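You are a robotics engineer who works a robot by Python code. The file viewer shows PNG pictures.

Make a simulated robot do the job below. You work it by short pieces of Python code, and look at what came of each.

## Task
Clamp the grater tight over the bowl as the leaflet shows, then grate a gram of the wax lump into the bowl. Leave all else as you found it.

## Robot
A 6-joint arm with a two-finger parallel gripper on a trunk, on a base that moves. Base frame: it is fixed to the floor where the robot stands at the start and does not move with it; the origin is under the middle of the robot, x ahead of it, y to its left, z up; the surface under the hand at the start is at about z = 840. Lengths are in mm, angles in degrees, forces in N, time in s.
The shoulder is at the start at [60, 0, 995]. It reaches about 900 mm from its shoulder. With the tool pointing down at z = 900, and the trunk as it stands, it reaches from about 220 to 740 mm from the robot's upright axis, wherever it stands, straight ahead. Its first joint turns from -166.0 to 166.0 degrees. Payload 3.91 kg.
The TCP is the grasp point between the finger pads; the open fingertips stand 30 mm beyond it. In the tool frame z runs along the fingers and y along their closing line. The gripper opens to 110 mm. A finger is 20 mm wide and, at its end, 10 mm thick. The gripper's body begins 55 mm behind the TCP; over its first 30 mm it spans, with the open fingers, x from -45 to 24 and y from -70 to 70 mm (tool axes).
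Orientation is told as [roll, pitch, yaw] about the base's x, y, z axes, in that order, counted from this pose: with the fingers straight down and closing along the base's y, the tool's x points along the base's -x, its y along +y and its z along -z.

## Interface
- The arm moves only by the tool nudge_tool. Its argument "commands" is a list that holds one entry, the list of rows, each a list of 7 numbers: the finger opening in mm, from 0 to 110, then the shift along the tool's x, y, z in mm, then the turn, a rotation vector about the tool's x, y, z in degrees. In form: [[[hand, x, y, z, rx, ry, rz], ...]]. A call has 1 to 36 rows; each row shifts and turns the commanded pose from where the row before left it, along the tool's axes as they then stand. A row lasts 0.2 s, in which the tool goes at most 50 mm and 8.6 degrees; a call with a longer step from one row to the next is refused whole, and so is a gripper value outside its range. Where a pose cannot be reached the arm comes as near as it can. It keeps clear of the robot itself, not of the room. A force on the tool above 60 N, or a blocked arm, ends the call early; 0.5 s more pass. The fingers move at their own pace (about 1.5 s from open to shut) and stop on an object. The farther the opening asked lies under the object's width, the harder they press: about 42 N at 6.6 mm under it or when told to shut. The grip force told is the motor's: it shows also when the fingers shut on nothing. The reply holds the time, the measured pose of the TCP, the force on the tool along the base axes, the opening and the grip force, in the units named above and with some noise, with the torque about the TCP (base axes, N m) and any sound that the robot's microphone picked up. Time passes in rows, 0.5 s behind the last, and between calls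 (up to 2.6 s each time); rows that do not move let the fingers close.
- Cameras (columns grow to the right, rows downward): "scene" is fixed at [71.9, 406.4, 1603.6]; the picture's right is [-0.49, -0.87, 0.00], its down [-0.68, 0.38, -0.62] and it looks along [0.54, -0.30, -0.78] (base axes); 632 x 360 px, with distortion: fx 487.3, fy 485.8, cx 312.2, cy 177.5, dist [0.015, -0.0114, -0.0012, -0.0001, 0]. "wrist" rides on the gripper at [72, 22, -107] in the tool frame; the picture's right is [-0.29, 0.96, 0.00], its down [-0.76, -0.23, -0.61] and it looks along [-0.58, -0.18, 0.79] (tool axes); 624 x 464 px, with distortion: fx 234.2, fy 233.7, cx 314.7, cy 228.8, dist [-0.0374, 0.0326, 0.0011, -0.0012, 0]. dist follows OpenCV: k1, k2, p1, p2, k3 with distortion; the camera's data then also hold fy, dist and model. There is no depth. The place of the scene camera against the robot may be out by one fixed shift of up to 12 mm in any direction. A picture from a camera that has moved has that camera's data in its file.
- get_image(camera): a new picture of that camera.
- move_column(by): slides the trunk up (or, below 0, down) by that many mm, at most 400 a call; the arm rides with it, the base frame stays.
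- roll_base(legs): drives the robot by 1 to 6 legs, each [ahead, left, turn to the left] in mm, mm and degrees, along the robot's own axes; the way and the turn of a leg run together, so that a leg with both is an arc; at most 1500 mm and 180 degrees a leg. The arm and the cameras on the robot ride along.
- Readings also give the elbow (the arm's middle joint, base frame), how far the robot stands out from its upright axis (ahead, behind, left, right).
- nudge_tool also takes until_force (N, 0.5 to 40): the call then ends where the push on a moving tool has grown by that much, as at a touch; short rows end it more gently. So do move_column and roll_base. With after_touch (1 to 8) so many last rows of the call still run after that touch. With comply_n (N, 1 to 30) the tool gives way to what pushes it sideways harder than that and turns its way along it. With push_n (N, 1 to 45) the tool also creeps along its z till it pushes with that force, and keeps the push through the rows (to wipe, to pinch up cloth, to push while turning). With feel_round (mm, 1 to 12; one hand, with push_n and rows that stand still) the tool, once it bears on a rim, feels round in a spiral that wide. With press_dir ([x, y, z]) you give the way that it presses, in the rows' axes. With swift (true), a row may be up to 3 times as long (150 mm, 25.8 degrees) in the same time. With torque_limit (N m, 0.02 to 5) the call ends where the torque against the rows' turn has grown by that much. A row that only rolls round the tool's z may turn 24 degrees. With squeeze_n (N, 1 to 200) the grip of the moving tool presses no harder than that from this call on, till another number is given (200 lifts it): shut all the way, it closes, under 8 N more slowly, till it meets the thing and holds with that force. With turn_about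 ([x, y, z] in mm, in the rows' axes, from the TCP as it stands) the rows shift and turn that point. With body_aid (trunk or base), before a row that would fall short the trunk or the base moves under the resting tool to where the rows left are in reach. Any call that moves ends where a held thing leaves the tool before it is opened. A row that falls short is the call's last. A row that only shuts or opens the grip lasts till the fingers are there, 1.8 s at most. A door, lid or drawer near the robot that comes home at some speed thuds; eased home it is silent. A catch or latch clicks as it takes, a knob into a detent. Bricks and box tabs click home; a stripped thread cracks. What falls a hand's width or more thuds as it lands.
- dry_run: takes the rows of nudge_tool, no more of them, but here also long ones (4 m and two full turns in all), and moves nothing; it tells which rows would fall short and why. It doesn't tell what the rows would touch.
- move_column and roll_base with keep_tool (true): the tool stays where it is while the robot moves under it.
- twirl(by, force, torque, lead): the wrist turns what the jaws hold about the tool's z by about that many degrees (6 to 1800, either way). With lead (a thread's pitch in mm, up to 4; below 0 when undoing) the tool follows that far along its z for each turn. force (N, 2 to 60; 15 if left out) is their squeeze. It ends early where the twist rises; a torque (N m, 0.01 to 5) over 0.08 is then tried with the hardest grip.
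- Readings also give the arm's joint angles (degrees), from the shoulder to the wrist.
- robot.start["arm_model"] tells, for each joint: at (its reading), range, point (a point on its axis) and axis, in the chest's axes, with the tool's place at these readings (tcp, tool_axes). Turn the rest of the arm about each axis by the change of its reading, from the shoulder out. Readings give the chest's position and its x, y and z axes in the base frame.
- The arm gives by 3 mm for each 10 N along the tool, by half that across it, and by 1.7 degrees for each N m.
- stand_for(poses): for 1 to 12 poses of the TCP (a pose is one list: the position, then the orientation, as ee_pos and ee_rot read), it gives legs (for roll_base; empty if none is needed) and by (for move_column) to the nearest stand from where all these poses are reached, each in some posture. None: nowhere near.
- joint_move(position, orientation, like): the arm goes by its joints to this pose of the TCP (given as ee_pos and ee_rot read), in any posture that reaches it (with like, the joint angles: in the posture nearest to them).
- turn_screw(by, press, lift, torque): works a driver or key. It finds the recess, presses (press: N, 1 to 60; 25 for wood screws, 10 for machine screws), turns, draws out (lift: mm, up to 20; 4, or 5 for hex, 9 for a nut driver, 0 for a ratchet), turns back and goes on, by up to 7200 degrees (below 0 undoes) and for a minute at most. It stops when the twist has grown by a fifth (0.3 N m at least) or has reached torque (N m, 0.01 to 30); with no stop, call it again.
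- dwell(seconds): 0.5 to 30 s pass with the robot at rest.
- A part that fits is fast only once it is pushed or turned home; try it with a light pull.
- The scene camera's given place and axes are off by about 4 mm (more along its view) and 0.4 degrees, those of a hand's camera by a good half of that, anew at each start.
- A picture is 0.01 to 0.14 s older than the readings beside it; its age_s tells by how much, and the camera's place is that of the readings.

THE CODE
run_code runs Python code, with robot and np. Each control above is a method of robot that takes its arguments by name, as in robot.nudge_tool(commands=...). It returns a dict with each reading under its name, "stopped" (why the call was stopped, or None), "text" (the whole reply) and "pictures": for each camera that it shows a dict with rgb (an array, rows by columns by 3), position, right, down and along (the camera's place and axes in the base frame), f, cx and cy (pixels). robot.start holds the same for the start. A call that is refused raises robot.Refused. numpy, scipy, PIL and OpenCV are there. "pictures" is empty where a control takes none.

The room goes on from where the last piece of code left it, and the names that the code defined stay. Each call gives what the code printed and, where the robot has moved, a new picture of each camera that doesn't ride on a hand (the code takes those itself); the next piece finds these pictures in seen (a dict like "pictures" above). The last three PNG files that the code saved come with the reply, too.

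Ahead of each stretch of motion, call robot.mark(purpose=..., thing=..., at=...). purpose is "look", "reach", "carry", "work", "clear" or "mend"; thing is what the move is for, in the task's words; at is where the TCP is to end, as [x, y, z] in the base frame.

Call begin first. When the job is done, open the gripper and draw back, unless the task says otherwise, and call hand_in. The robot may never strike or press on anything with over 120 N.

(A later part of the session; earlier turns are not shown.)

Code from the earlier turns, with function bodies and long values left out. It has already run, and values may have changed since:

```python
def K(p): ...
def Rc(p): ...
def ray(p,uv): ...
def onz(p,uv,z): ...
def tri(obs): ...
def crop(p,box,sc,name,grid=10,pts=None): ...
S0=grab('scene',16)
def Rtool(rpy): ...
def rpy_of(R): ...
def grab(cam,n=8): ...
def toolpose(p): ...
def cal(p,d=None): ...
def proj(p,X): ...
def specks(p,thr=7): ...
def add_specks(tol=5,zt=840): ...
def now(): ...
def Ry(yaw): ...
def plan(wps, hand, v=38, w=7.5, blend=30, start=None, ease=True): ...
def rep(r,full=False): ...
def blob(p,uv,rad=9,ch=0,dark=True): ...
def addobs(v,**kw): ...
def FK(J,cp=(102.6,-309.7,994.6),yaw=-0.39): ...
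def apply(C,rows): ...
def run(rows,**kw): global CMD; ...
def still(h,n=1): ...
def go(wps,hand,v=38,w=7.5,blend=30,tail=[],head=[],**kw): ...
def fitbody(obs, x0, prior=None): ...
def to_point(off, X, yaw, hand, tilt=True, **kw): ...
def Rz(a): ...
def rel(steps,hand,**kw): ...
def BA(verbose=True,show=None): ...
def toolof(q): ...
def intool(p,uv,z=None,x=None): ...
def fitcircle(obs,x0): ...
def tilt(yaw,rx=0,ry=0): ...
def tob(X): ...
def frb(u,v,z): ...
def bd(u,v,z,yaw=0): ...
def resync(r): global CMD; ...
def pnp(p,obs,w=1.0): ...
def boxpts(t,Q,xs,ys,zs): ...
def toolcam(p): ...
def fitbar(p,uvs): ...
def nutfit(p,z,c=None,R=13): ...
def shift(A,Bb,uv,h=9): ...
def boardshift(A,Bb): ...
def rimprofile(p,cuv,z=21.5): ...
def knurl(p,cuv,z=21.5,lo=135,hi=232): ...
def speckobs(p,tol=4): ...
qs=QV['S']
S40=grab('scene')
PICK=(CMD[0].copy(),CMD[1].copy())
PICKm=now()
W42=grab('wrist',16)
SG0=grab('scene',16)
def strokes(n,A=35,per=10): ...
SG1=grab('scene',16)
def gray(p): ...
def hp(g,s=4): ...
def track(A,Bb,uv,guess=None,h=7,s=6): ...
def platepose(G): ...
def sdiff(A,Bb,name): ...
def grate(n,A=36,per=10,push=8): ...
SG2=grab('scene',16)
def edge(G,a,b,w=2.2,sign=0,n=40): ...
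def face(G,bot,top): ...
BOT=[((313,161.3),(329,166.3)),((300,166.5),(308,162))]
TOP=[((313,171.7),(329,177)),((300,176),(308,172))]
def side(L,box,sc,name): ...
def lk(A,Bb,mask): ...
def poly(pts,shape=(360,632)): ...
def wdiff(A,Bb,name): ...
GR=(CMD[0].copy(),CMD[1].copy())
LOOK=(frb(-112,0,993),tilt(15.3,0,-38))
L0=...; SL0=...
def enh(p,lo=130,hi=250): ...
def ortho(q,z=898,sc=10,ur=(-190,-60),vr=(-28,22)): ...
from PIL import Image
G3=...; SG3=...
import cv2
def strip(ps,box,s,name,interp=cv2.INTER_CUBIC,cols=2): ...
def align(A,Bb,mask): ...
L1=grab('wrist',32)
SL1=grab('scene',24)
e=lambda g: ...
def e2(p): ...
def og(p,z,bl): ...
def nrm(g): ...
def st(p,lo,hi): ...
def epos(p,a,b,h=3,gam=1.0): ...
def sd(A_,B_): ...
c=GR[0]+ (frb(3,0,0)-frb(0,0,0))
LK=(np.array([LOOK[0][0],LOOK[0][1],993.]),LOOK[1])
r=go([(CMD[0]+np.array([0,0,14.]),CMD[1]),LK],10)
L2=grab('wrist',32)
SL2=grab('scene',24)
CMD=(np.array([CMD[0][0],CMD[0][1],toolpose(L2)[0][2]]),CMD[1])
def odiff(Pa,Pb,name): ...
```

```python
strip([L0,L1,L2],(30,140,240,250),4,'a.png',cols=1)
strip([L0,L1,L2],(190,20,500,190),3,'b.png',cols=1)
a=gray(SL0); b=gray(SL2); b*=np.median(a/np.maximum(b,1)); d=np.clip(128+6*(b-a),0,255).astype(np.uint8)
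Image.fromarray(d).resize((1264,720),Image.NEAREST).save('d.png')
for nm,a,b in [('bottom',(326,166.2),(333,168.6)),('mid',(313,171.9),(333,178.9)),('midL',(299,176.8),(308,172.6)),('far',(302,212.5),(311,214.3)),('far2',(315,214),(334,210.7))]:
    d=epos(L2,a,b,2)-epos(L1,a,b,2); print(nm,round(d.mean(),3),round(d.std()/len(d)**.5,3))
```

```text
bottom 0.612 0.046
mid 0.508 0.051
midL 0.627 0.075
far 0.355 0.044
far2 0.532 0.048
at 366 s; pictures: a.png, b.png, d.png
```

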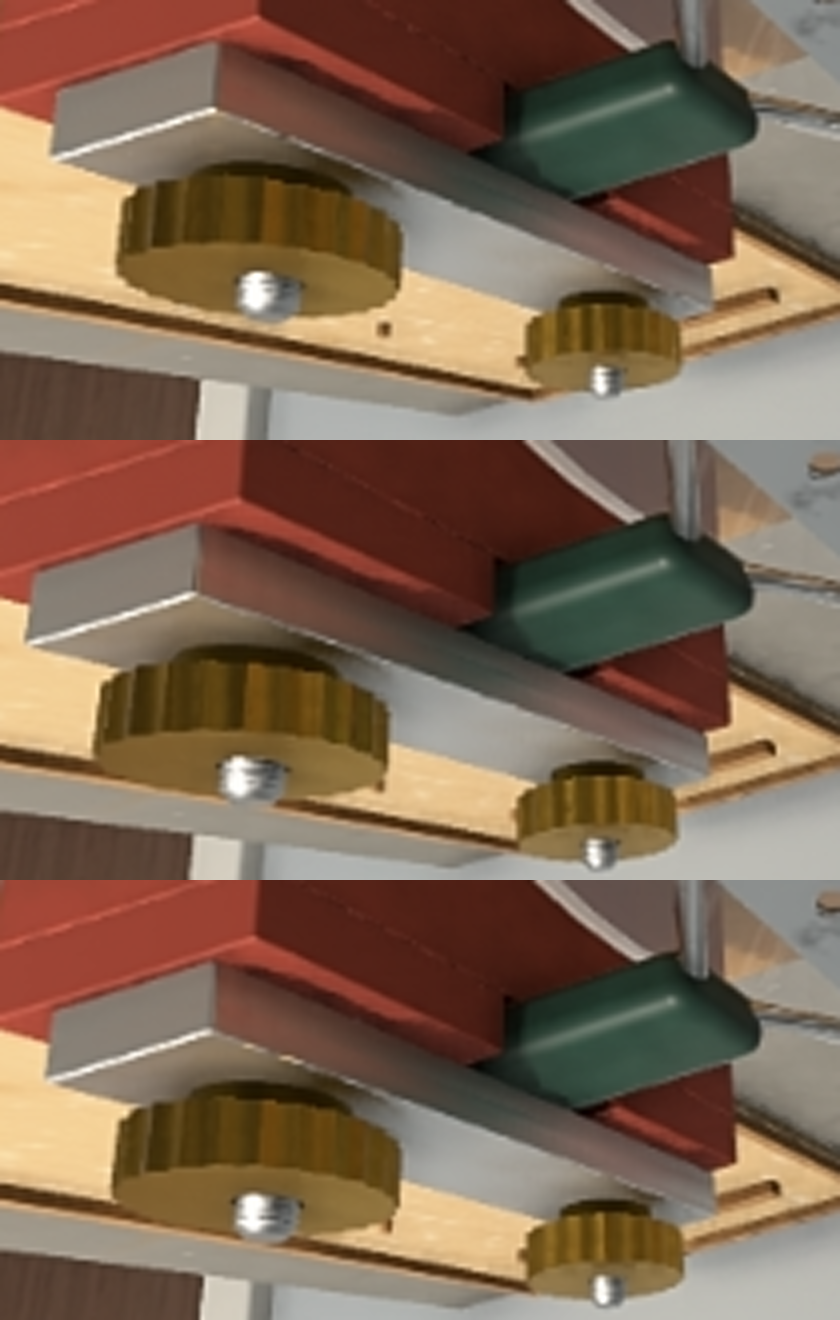

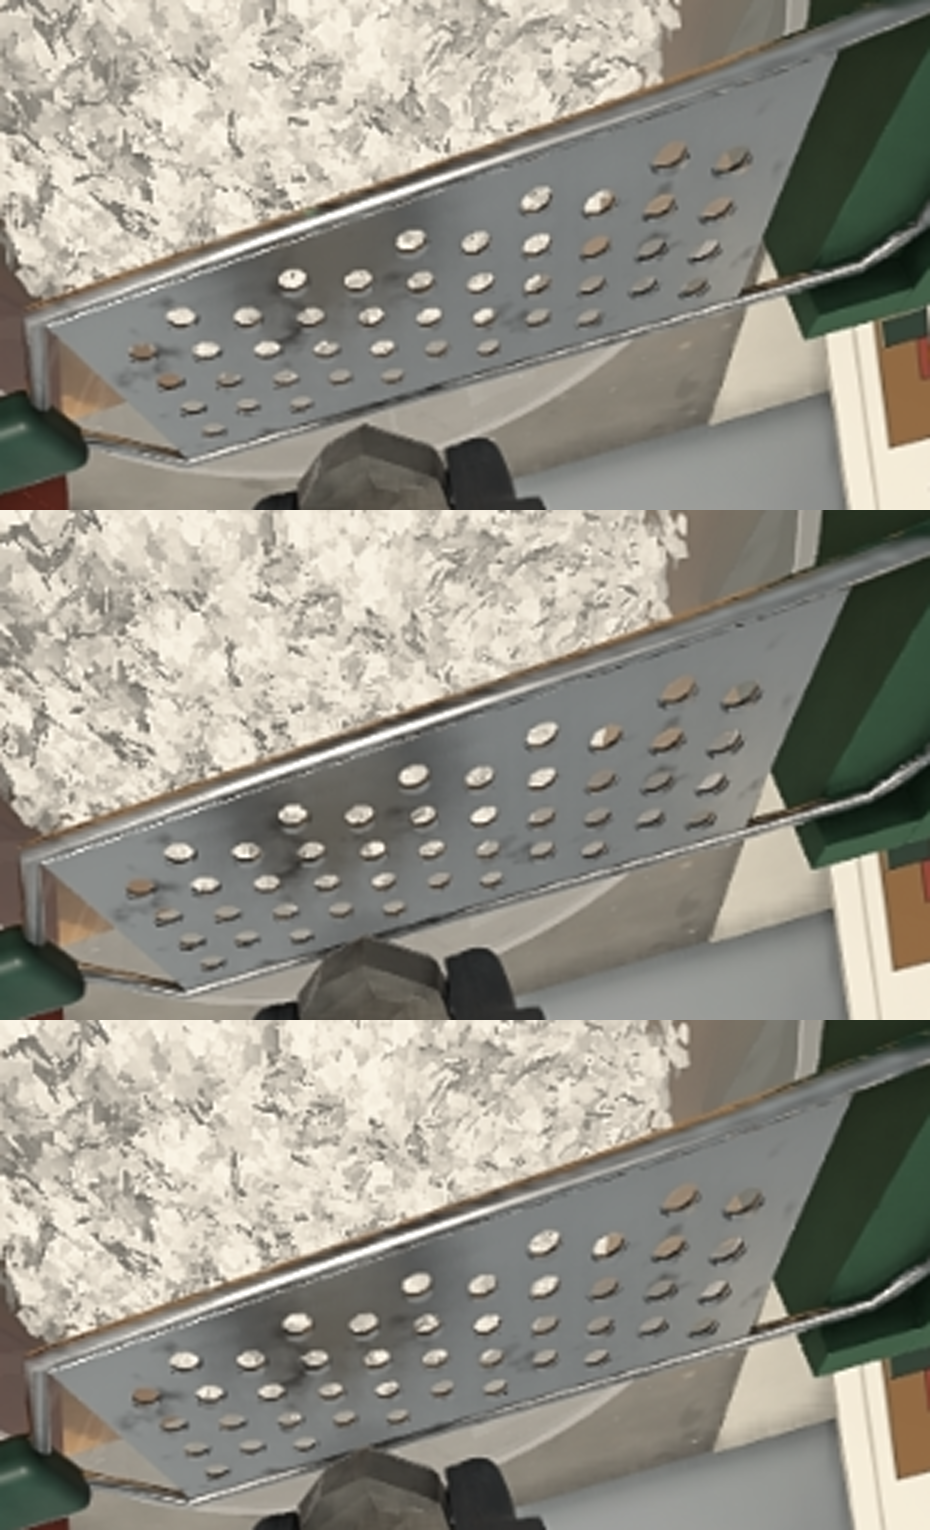

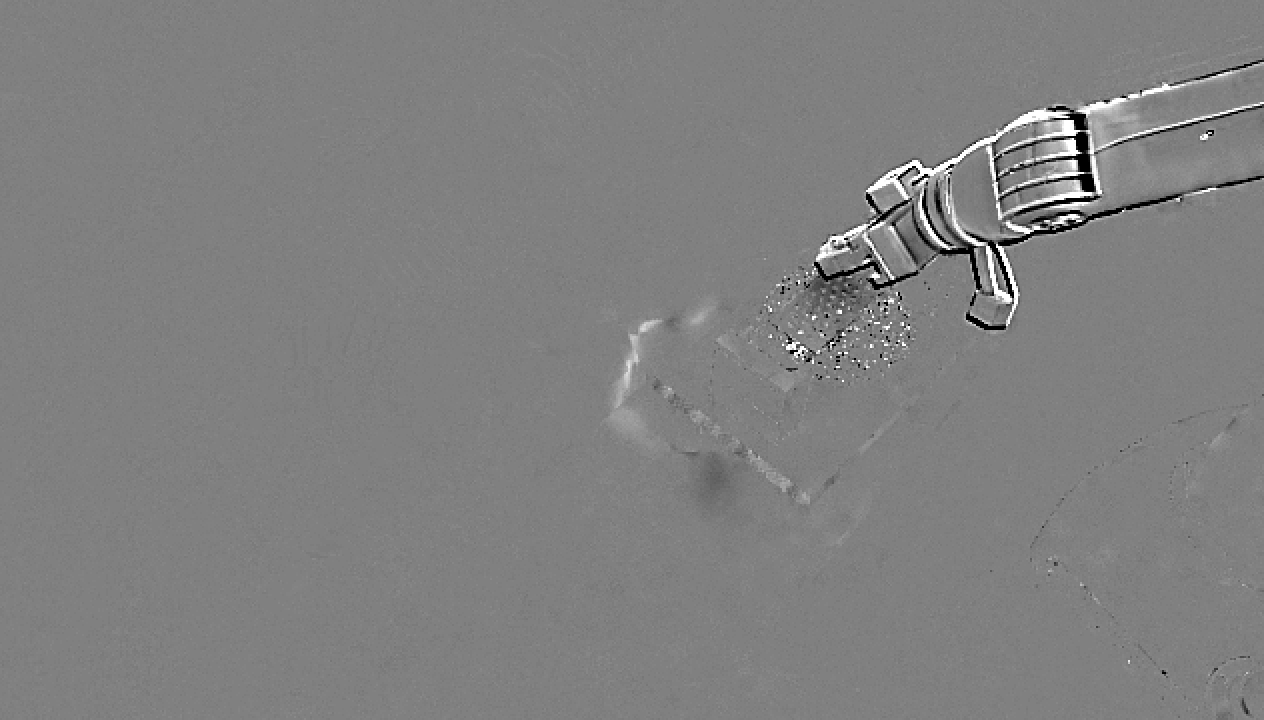

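```python
def og2(p): return ortho(cal(p),892,sc=10,ur=(-195,-55),vr=(-28,18)).mean(2).astype(np.float32)
def al(g0,g1):
    m=np.zeros(g0.shape,np.uint8); m[20:160,20:850]=1; m[20:370,20:280]=1; m[130:230,1000:1300]=1
    H=np.eye(2,3,dtype=np.float32)
    for g in (31,15,9): cc,H=cv2.findTransformECC(g1,g0,H,cv2.MOTION_AFFINE,(3,200,1e-7),m,g)
    w=cv2.warpAffine(g0,H,g0.shape[::-1],flags=cv2.INTER_CUBIC+cv2.WARP_INVERSE_MAP,borderMode=cv2.BORDER_REPLICATE)
    return w*np.median(g1[m>0]/np.maximum(w[m>0],1))
g1=og2(L1); g0=al(og2(L0),g1); g2=al(og2(L2),g1); ga=(g1+g2)/2
bl=lambda g,s:cv2.GaussianBlur(g,(0,0),s)
def chg(a,b): return np.sqrt(bl(bl(a-b,8)**2,15))
c01=chg(g0,ga); c12=chg(g1,g2)
cm=lambda c:cv2.applyColorMap(np.clip(c*16,0,255).astype(np.uint8),cv2.COLORMAP_JET)[...,::-1]
ov=np.dstack([e(bl(ga,3)),e(bl(g0,3)),e(bl(g0,3))])
Image.fromarray(np.vstack([ov,cm(c01),cm(c12)])).save('a.png')
print('area mm2',(c01[120:375,250:1340]>6).sum()/100,(c12[120:375,250:1340]>6).sum()/100)
Image.fromarray(np.vstack([cv2.resize(e(g)[100:430,280:1000],None,fx=2,fy=2) for g in (g0,ga)])).save('b.png')
```

```text
area mm2 1379.24 68.42
at 366 s; pictures: a.png, b.png
```

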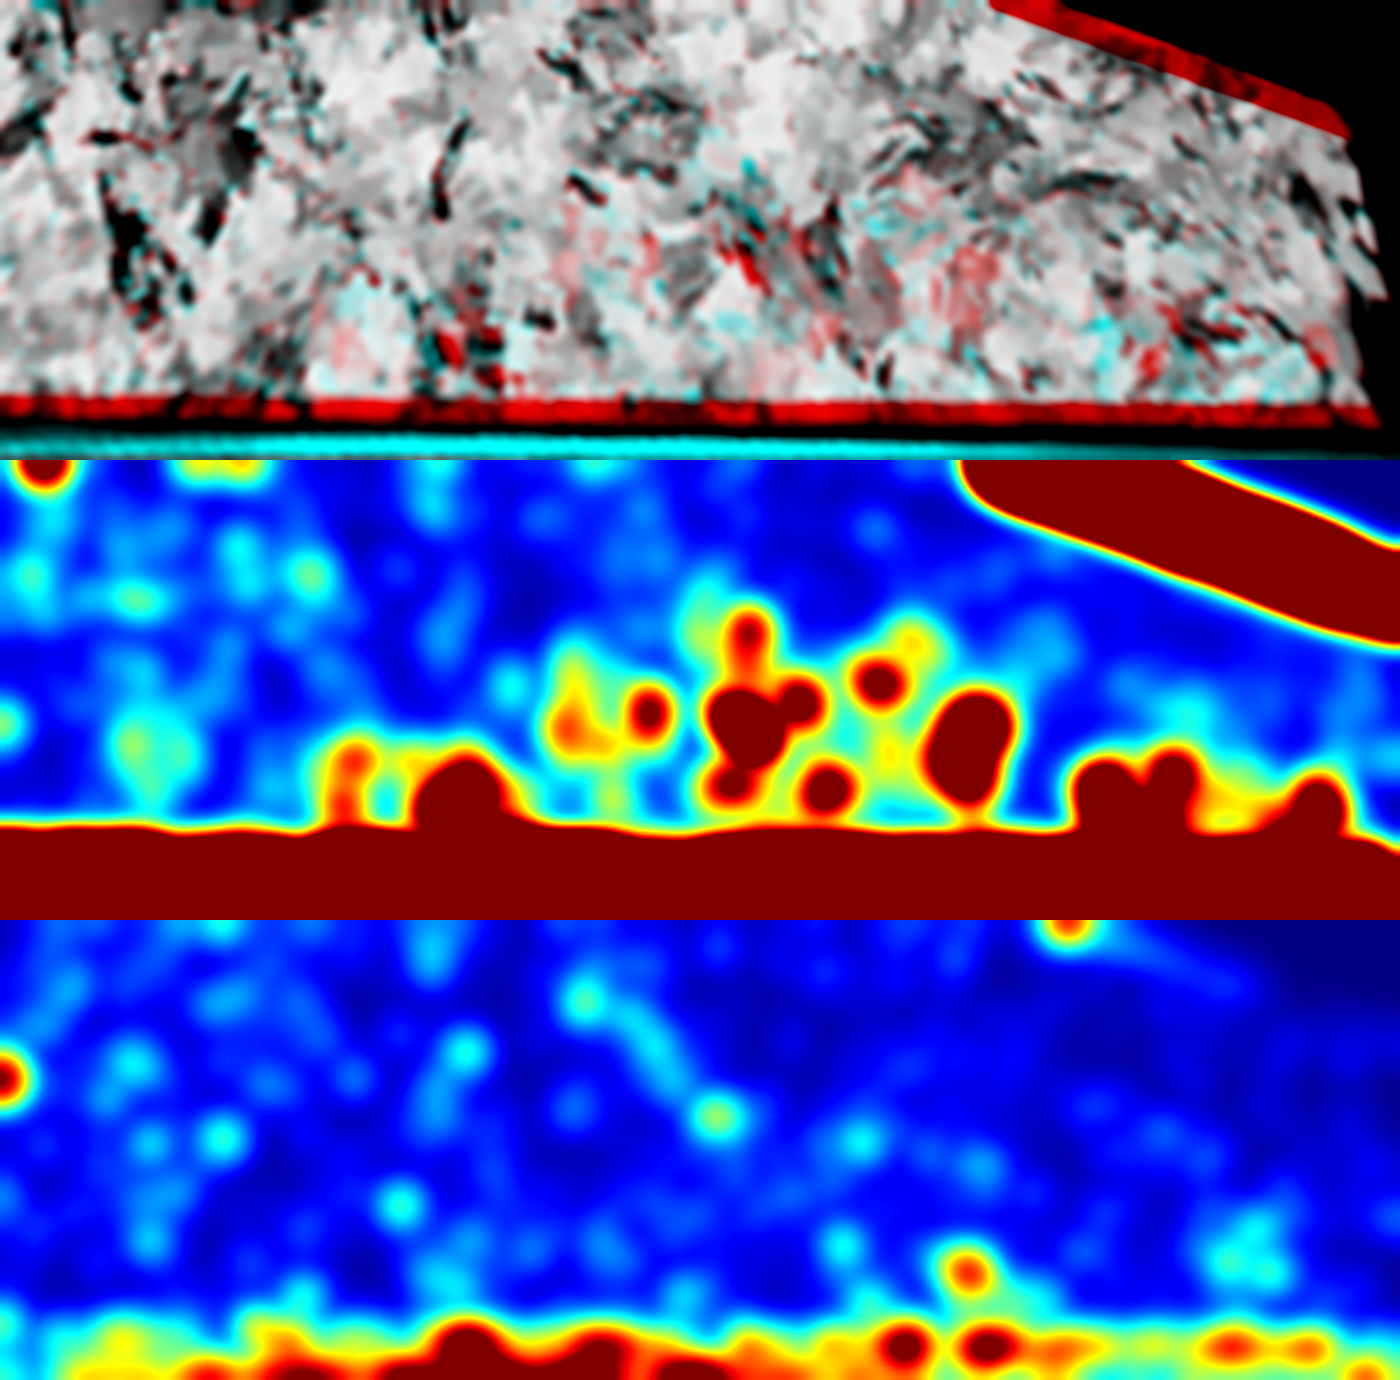

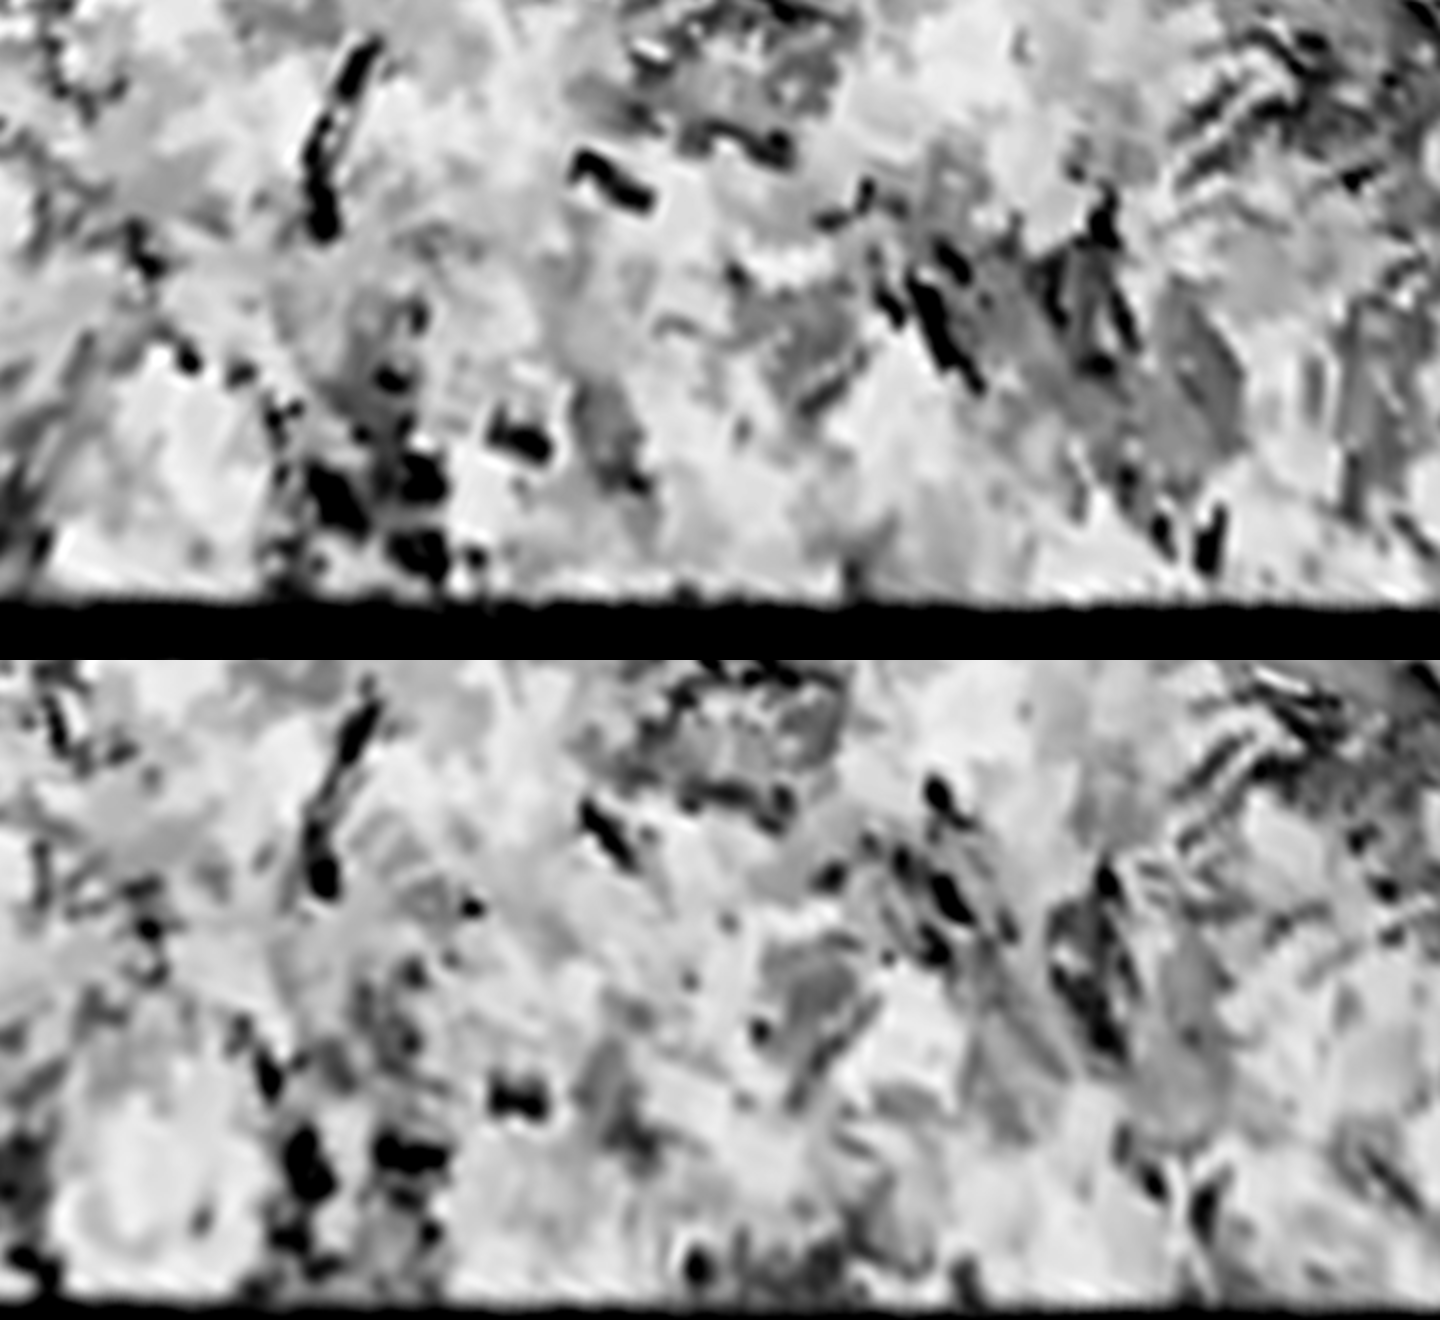

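```python
a=onz(qs,(147,348),841.7); b=onz(qs,(323,192),841.7); print(a,b,PICK,PICKm)
n=np.array([-(b-a)[1],(b-a)[0],0]); n/=np.linalg.norm(n); print(n,np.degrees(np.arctan2(n[1],n[0])))
for p in [(345.8,291,0),(420,120,0),(490,-50,0)]: print(p,(a-np.array(p))@n)
WPS=[(np.array([486,-50,1030.]),tilt(18,0,-22)) ,(np.array([420,115,1040.]),28),(np.array([345.8,291,960.]),42),(np.array([345.8,291,886.]),42)]
print(tilt(15.25,0,-38),CMD)
rows=plan(WPS,10,38,7.5,30,start=CMD); print(len(rows)); print(robot.dry_run(commands=[rows])['text'])
P=CMD
for r_ in rows:
    P=apply(P,[r_]); print(P[0].round(),P[1][:,2].round(2))
```

```text
[428.48 502.59 841.7 ] [556.85 107.3  841.7 ] (array([344.82, 292.02, 877.7 ]), array([[-0.81, -0.59,  0.  ],
       [-0.59,  0.81,  0.  ],
       [ 0.  ,  0.  , -1.  ]])) (array([345.79, 291.05, 876.28]), array([[-0.81, -0.59,  0.  ],
       [-0.59,  0.81, -0.01],
       [ 0.  , -0.01, -1.  ]]))
[0.95 0.31 0.  ] 17.99139901479395
(345.8, 291, 0) 143.98767563386272
(420, 120, 0) 126.23333296977779
(490, -50, 0) 112.16474823719068
[[-0.76 -0.26  0.59]
 [-0.21  0.96  0.16]
 [-0.62  0.   -0.79]] (array([498.96, -70.96, 988.01]), array([[-0.76, -0.26,  0.59],
       [-0.21,  0.96,  0.16],
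       [-0.62, -0.  , -0.79]]))
16
every row is in reach
[497. -67. 996.] [ 0.55  0.16 -0.82]
[ 492.  -59. 1011.] [ 0.47  0.14 -0.87]
[ 485.  -45. 1026.] [ 0.36  0.12 -0.93]
[ 472.  -15. 1032.] [ 0.28  0.1  -0.95]
[ 458.   20. 1034.] [ 0.21  0.08 -0.98]
[ 444.   55. 1036.] [ 0.13  0.05 -0.99]
[ 430.   90. 1038.] [ 0.05  0.02 -1.  ]
[ 416.  124. 1035.] [-0. -0. -1.]
[ 403.  156. 1021.] [-0. -0. -1.]
[ 389.  188. 1007.] [-0. -0. -1.]
[376. 220. 992.] [-0. -0. -1.]
[362. 252. 978.] [-0. -0. -1.]
[350. 280. 961.] [-0. -0. -1.]
[346. 291. 931.] [-0. -0. -1.]
[346. 291. 901.] [-0. -0. -1.]
[346. 291. 886.] [-0. -0. -1.]
at 366 s; pictures: scene
```

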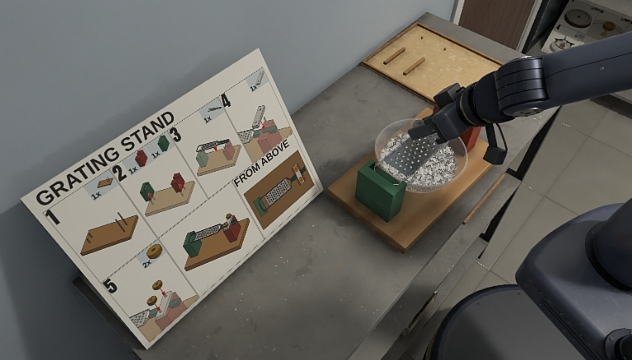

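```python
robot.mark(purpose='carry',thing='wax lump',at=[345.8,291,876])
r=go(WPS,10)
if not r['stopped']:
    r=rel([(0,0,-15)],10,v=2.5,until_force=2.5); resync(r)
W44=grab('wrist',8)
strip([W42,W44],(210,90,430,270),3,'a.png')
print(now()[0])
```

```text
t 370.6 pose [342.08 292.02 887.2 ] [ 0.25 -0.23 41.78] F [0.4, 0.4, 1.1] M [0.0, 0.01, -0.02] open 29.9 grip 42.1 stop None J [-73.7, 61.2, 0.0, 41.2, 0.1, 77.3, 31.6] {"joints allow a turn about the tool's z of": [140.0, -200.0]}
   minus cmd [-3.72  1.02  1.2 ] [ 0.34 -0.01 -0.22]
t 372.7 pose [345.52 290.05 876.38] [ 0.08 -0.09 41.74] F [0.2, 0.0, 0.3] M [0.01, 0.01, -0.02] open 29.9 grip 42.5 stop stopped in row 8: the force on the tool changed by as much as was asked; the commanded pose now lies on the row's line, as far along as the tool got J [-73.5, 61.9, 0.0, 42.0, 0.1, 75.8, 31.3] {"joints allow a turn about the tool's z of": [140.0, -200.0], 'stopped in row 8': "the force on the tool changed by as much as was asked; the commanded pose now lies on the row's line, as far along as the tool got"}
   minus cmd [-0.28 -0.95  5.38] [ 0.11 -0.01 -0.26]
[345.52 290.05 876.38]
at 373 s; pictures: scene, a.png
```

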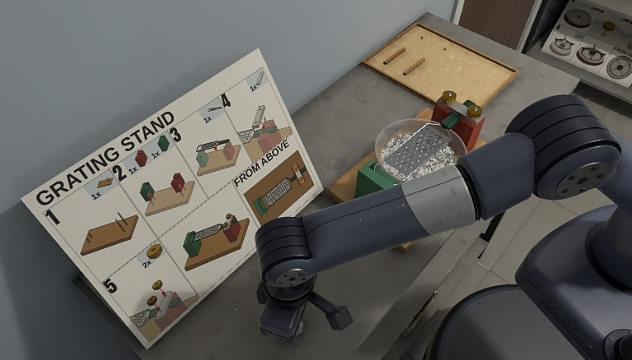

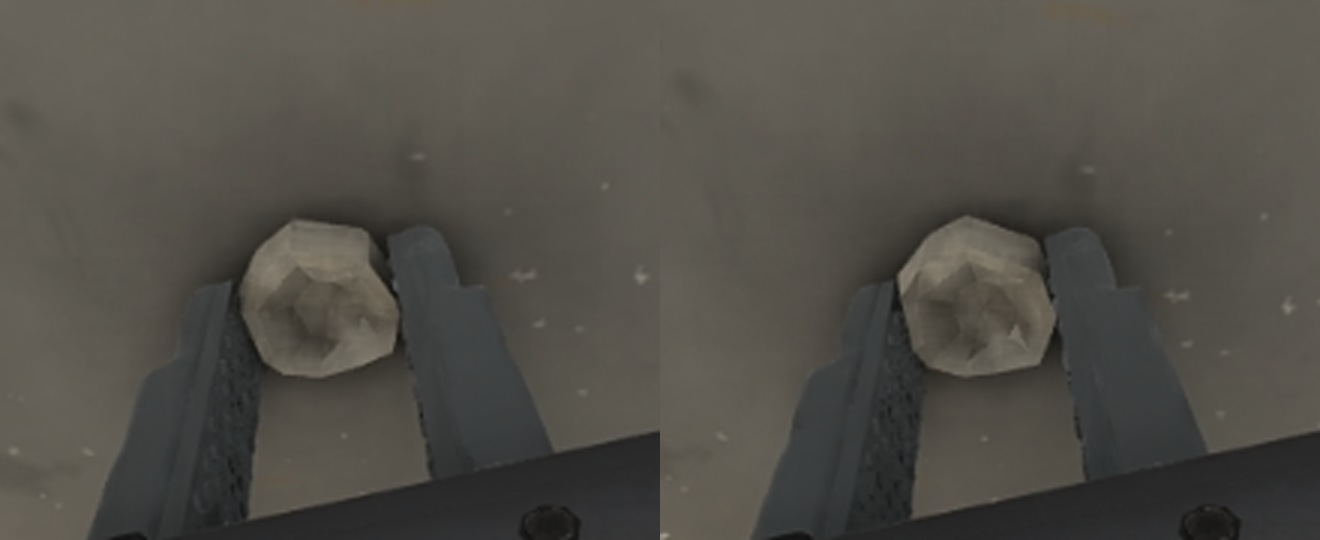

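```python
robot.mark(purpose='clear',thing='wax lump',at=[255,215,1020])
r=go([(CMD[0]+np.array([0,0,70.]),42),(np.array([255,215,1020.]),42)],60,head=[[60,0,0,0,0,0,0]])
SF=grab('scene',24); WF=grab('wrist',8)
Image.fromarray(np.vstack([cv2.resize(p['rgb'],None,fx=2,fy=2,interpolation=cv2.INTER_CUBIC) for p in (S0,SF)])).save('s.png')
Image.fromarray(WF['rgb']).resize((1248,928),Image.LANCZOS).save('w.png')
strip([S40,SF],(345,80,495,230),5,'c.png')
```

```text
t 375.4 pose [ 254.4   212.27 1021.3 ] [ 0.06 -0.18 42.03] F [-0.4, -0.4, -0.3] M [0.0, 0.03, -0.01] open 59.8 grip 0.1 stop None J [-80.5, 37.9, 0.0, 59.4, 0.0, 82.4, 38.1] {"joints allow a turn about the tool's z of": [130.0, -210.0]}
   minus cmd [-0.6  -2.73  1.3 ] [ 0.16 -0.1   0.03]
at 375 s; pictures: scene, s.png, w.png, c.png
```

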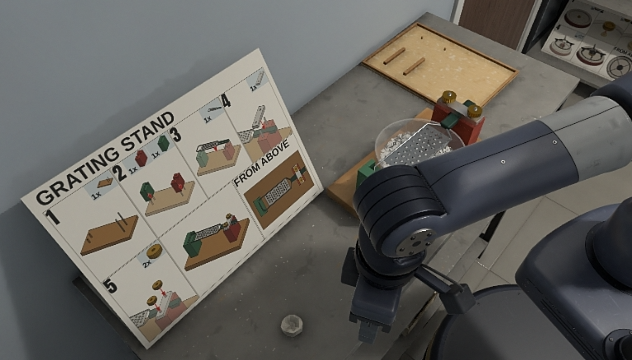

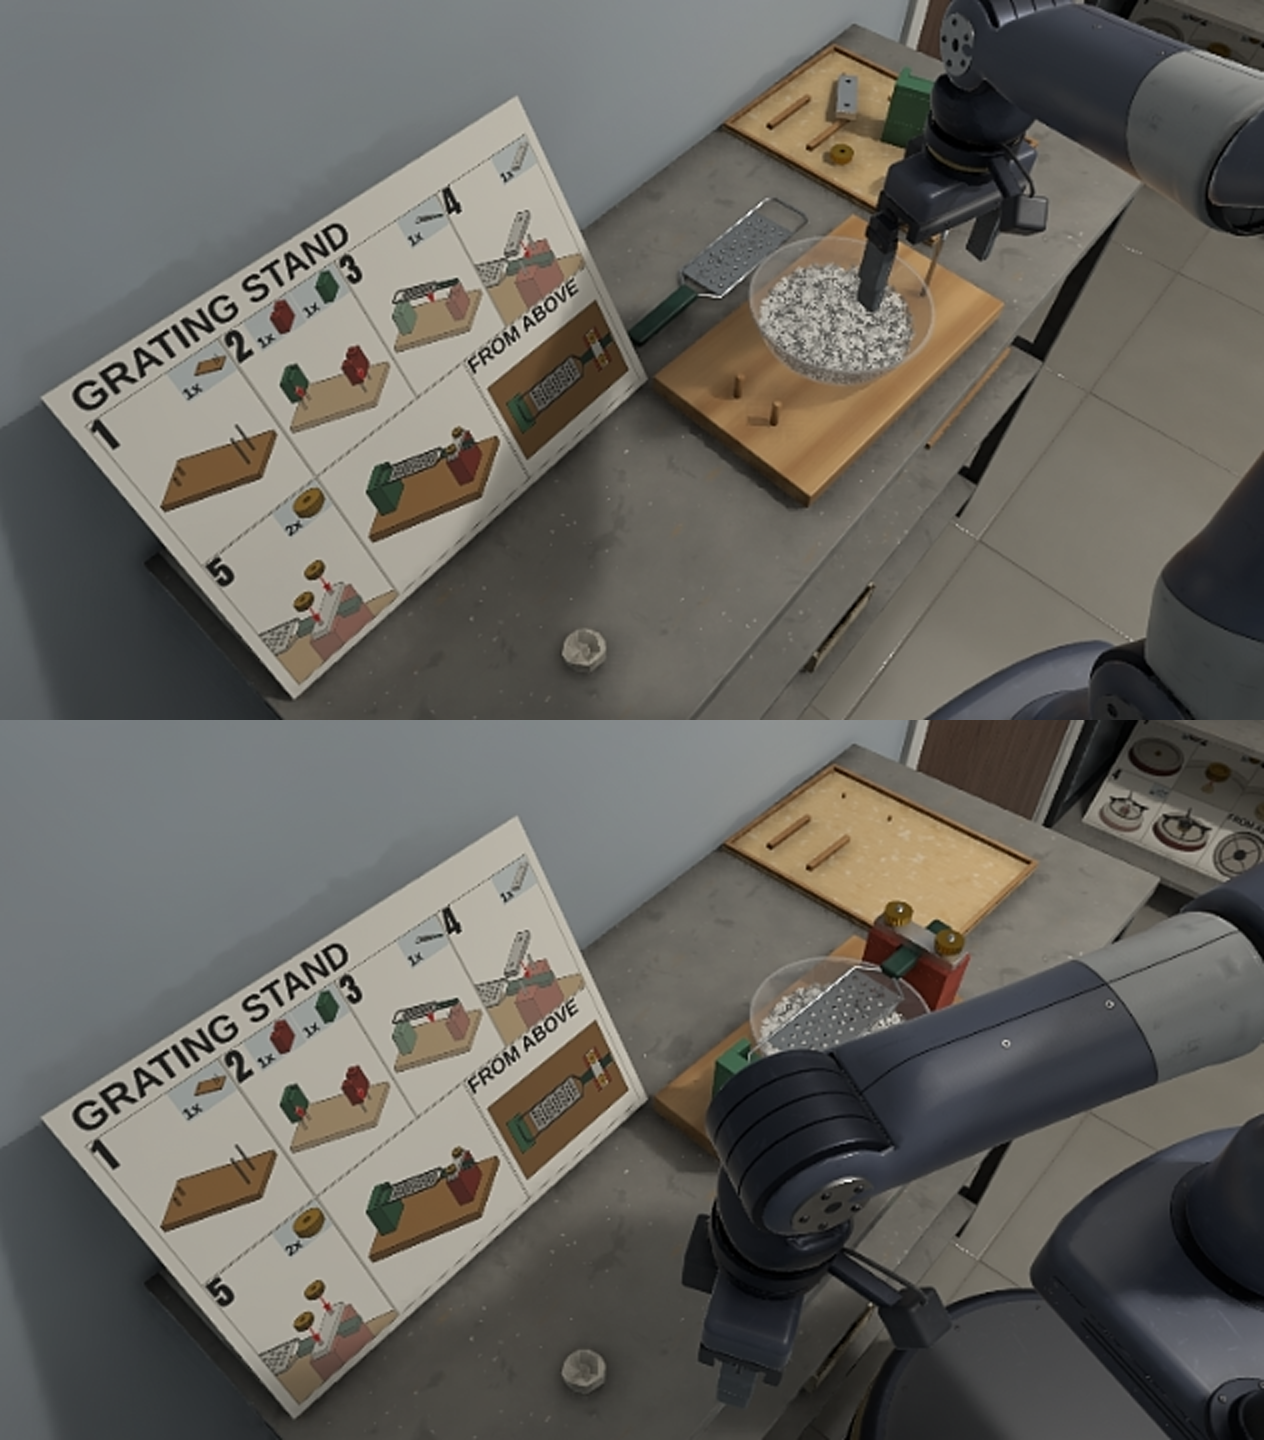

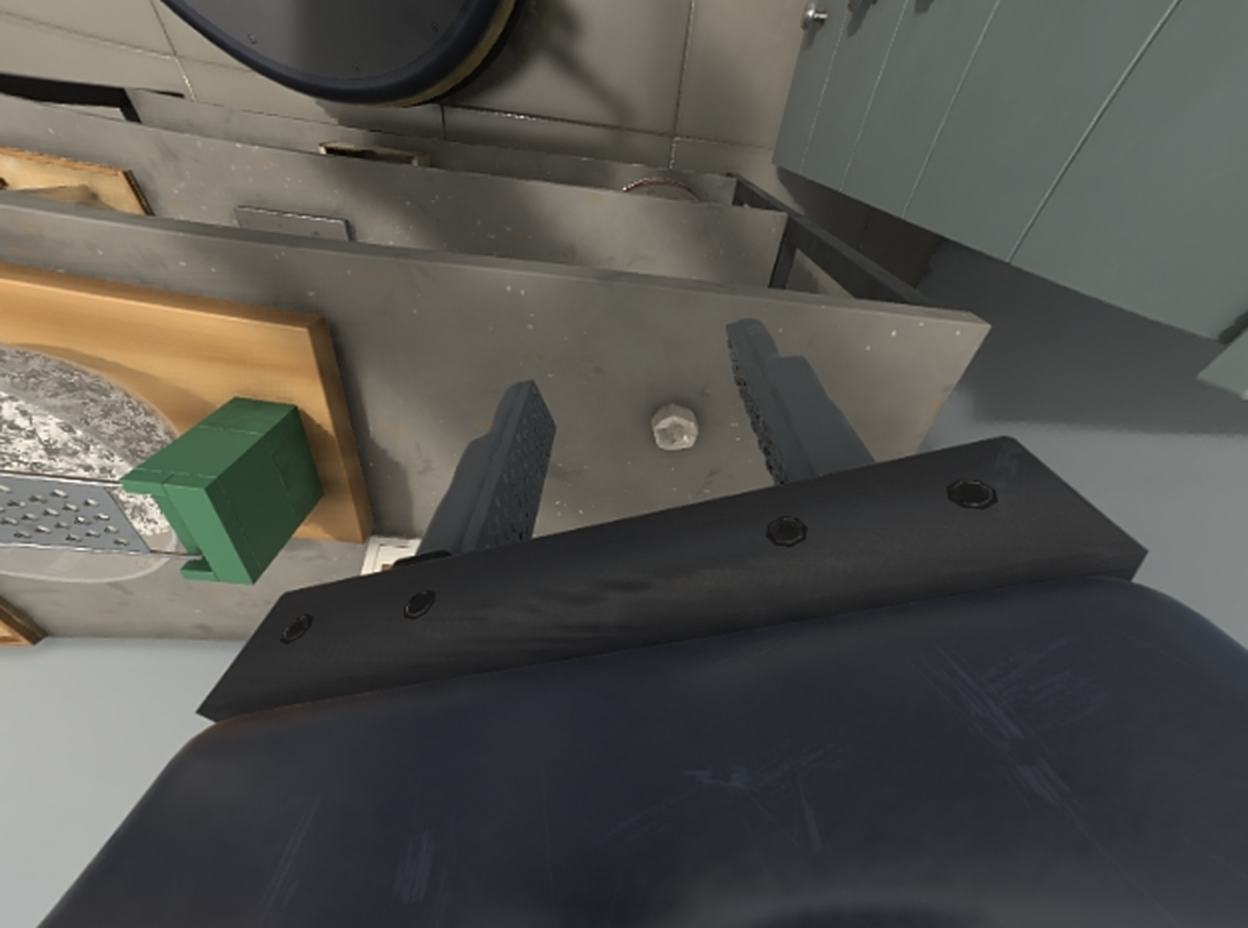

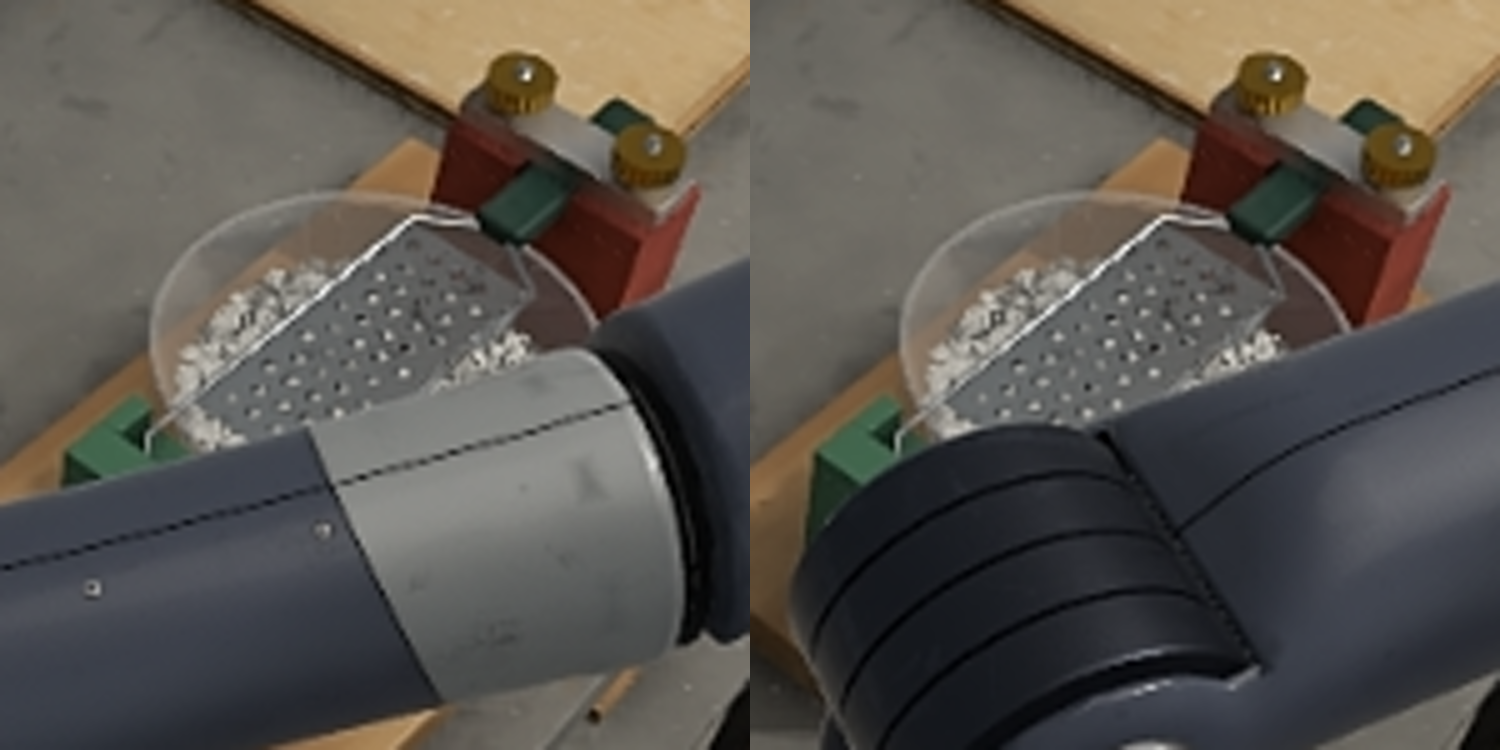

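Request:
hand_in()

```text
Handed in.
```

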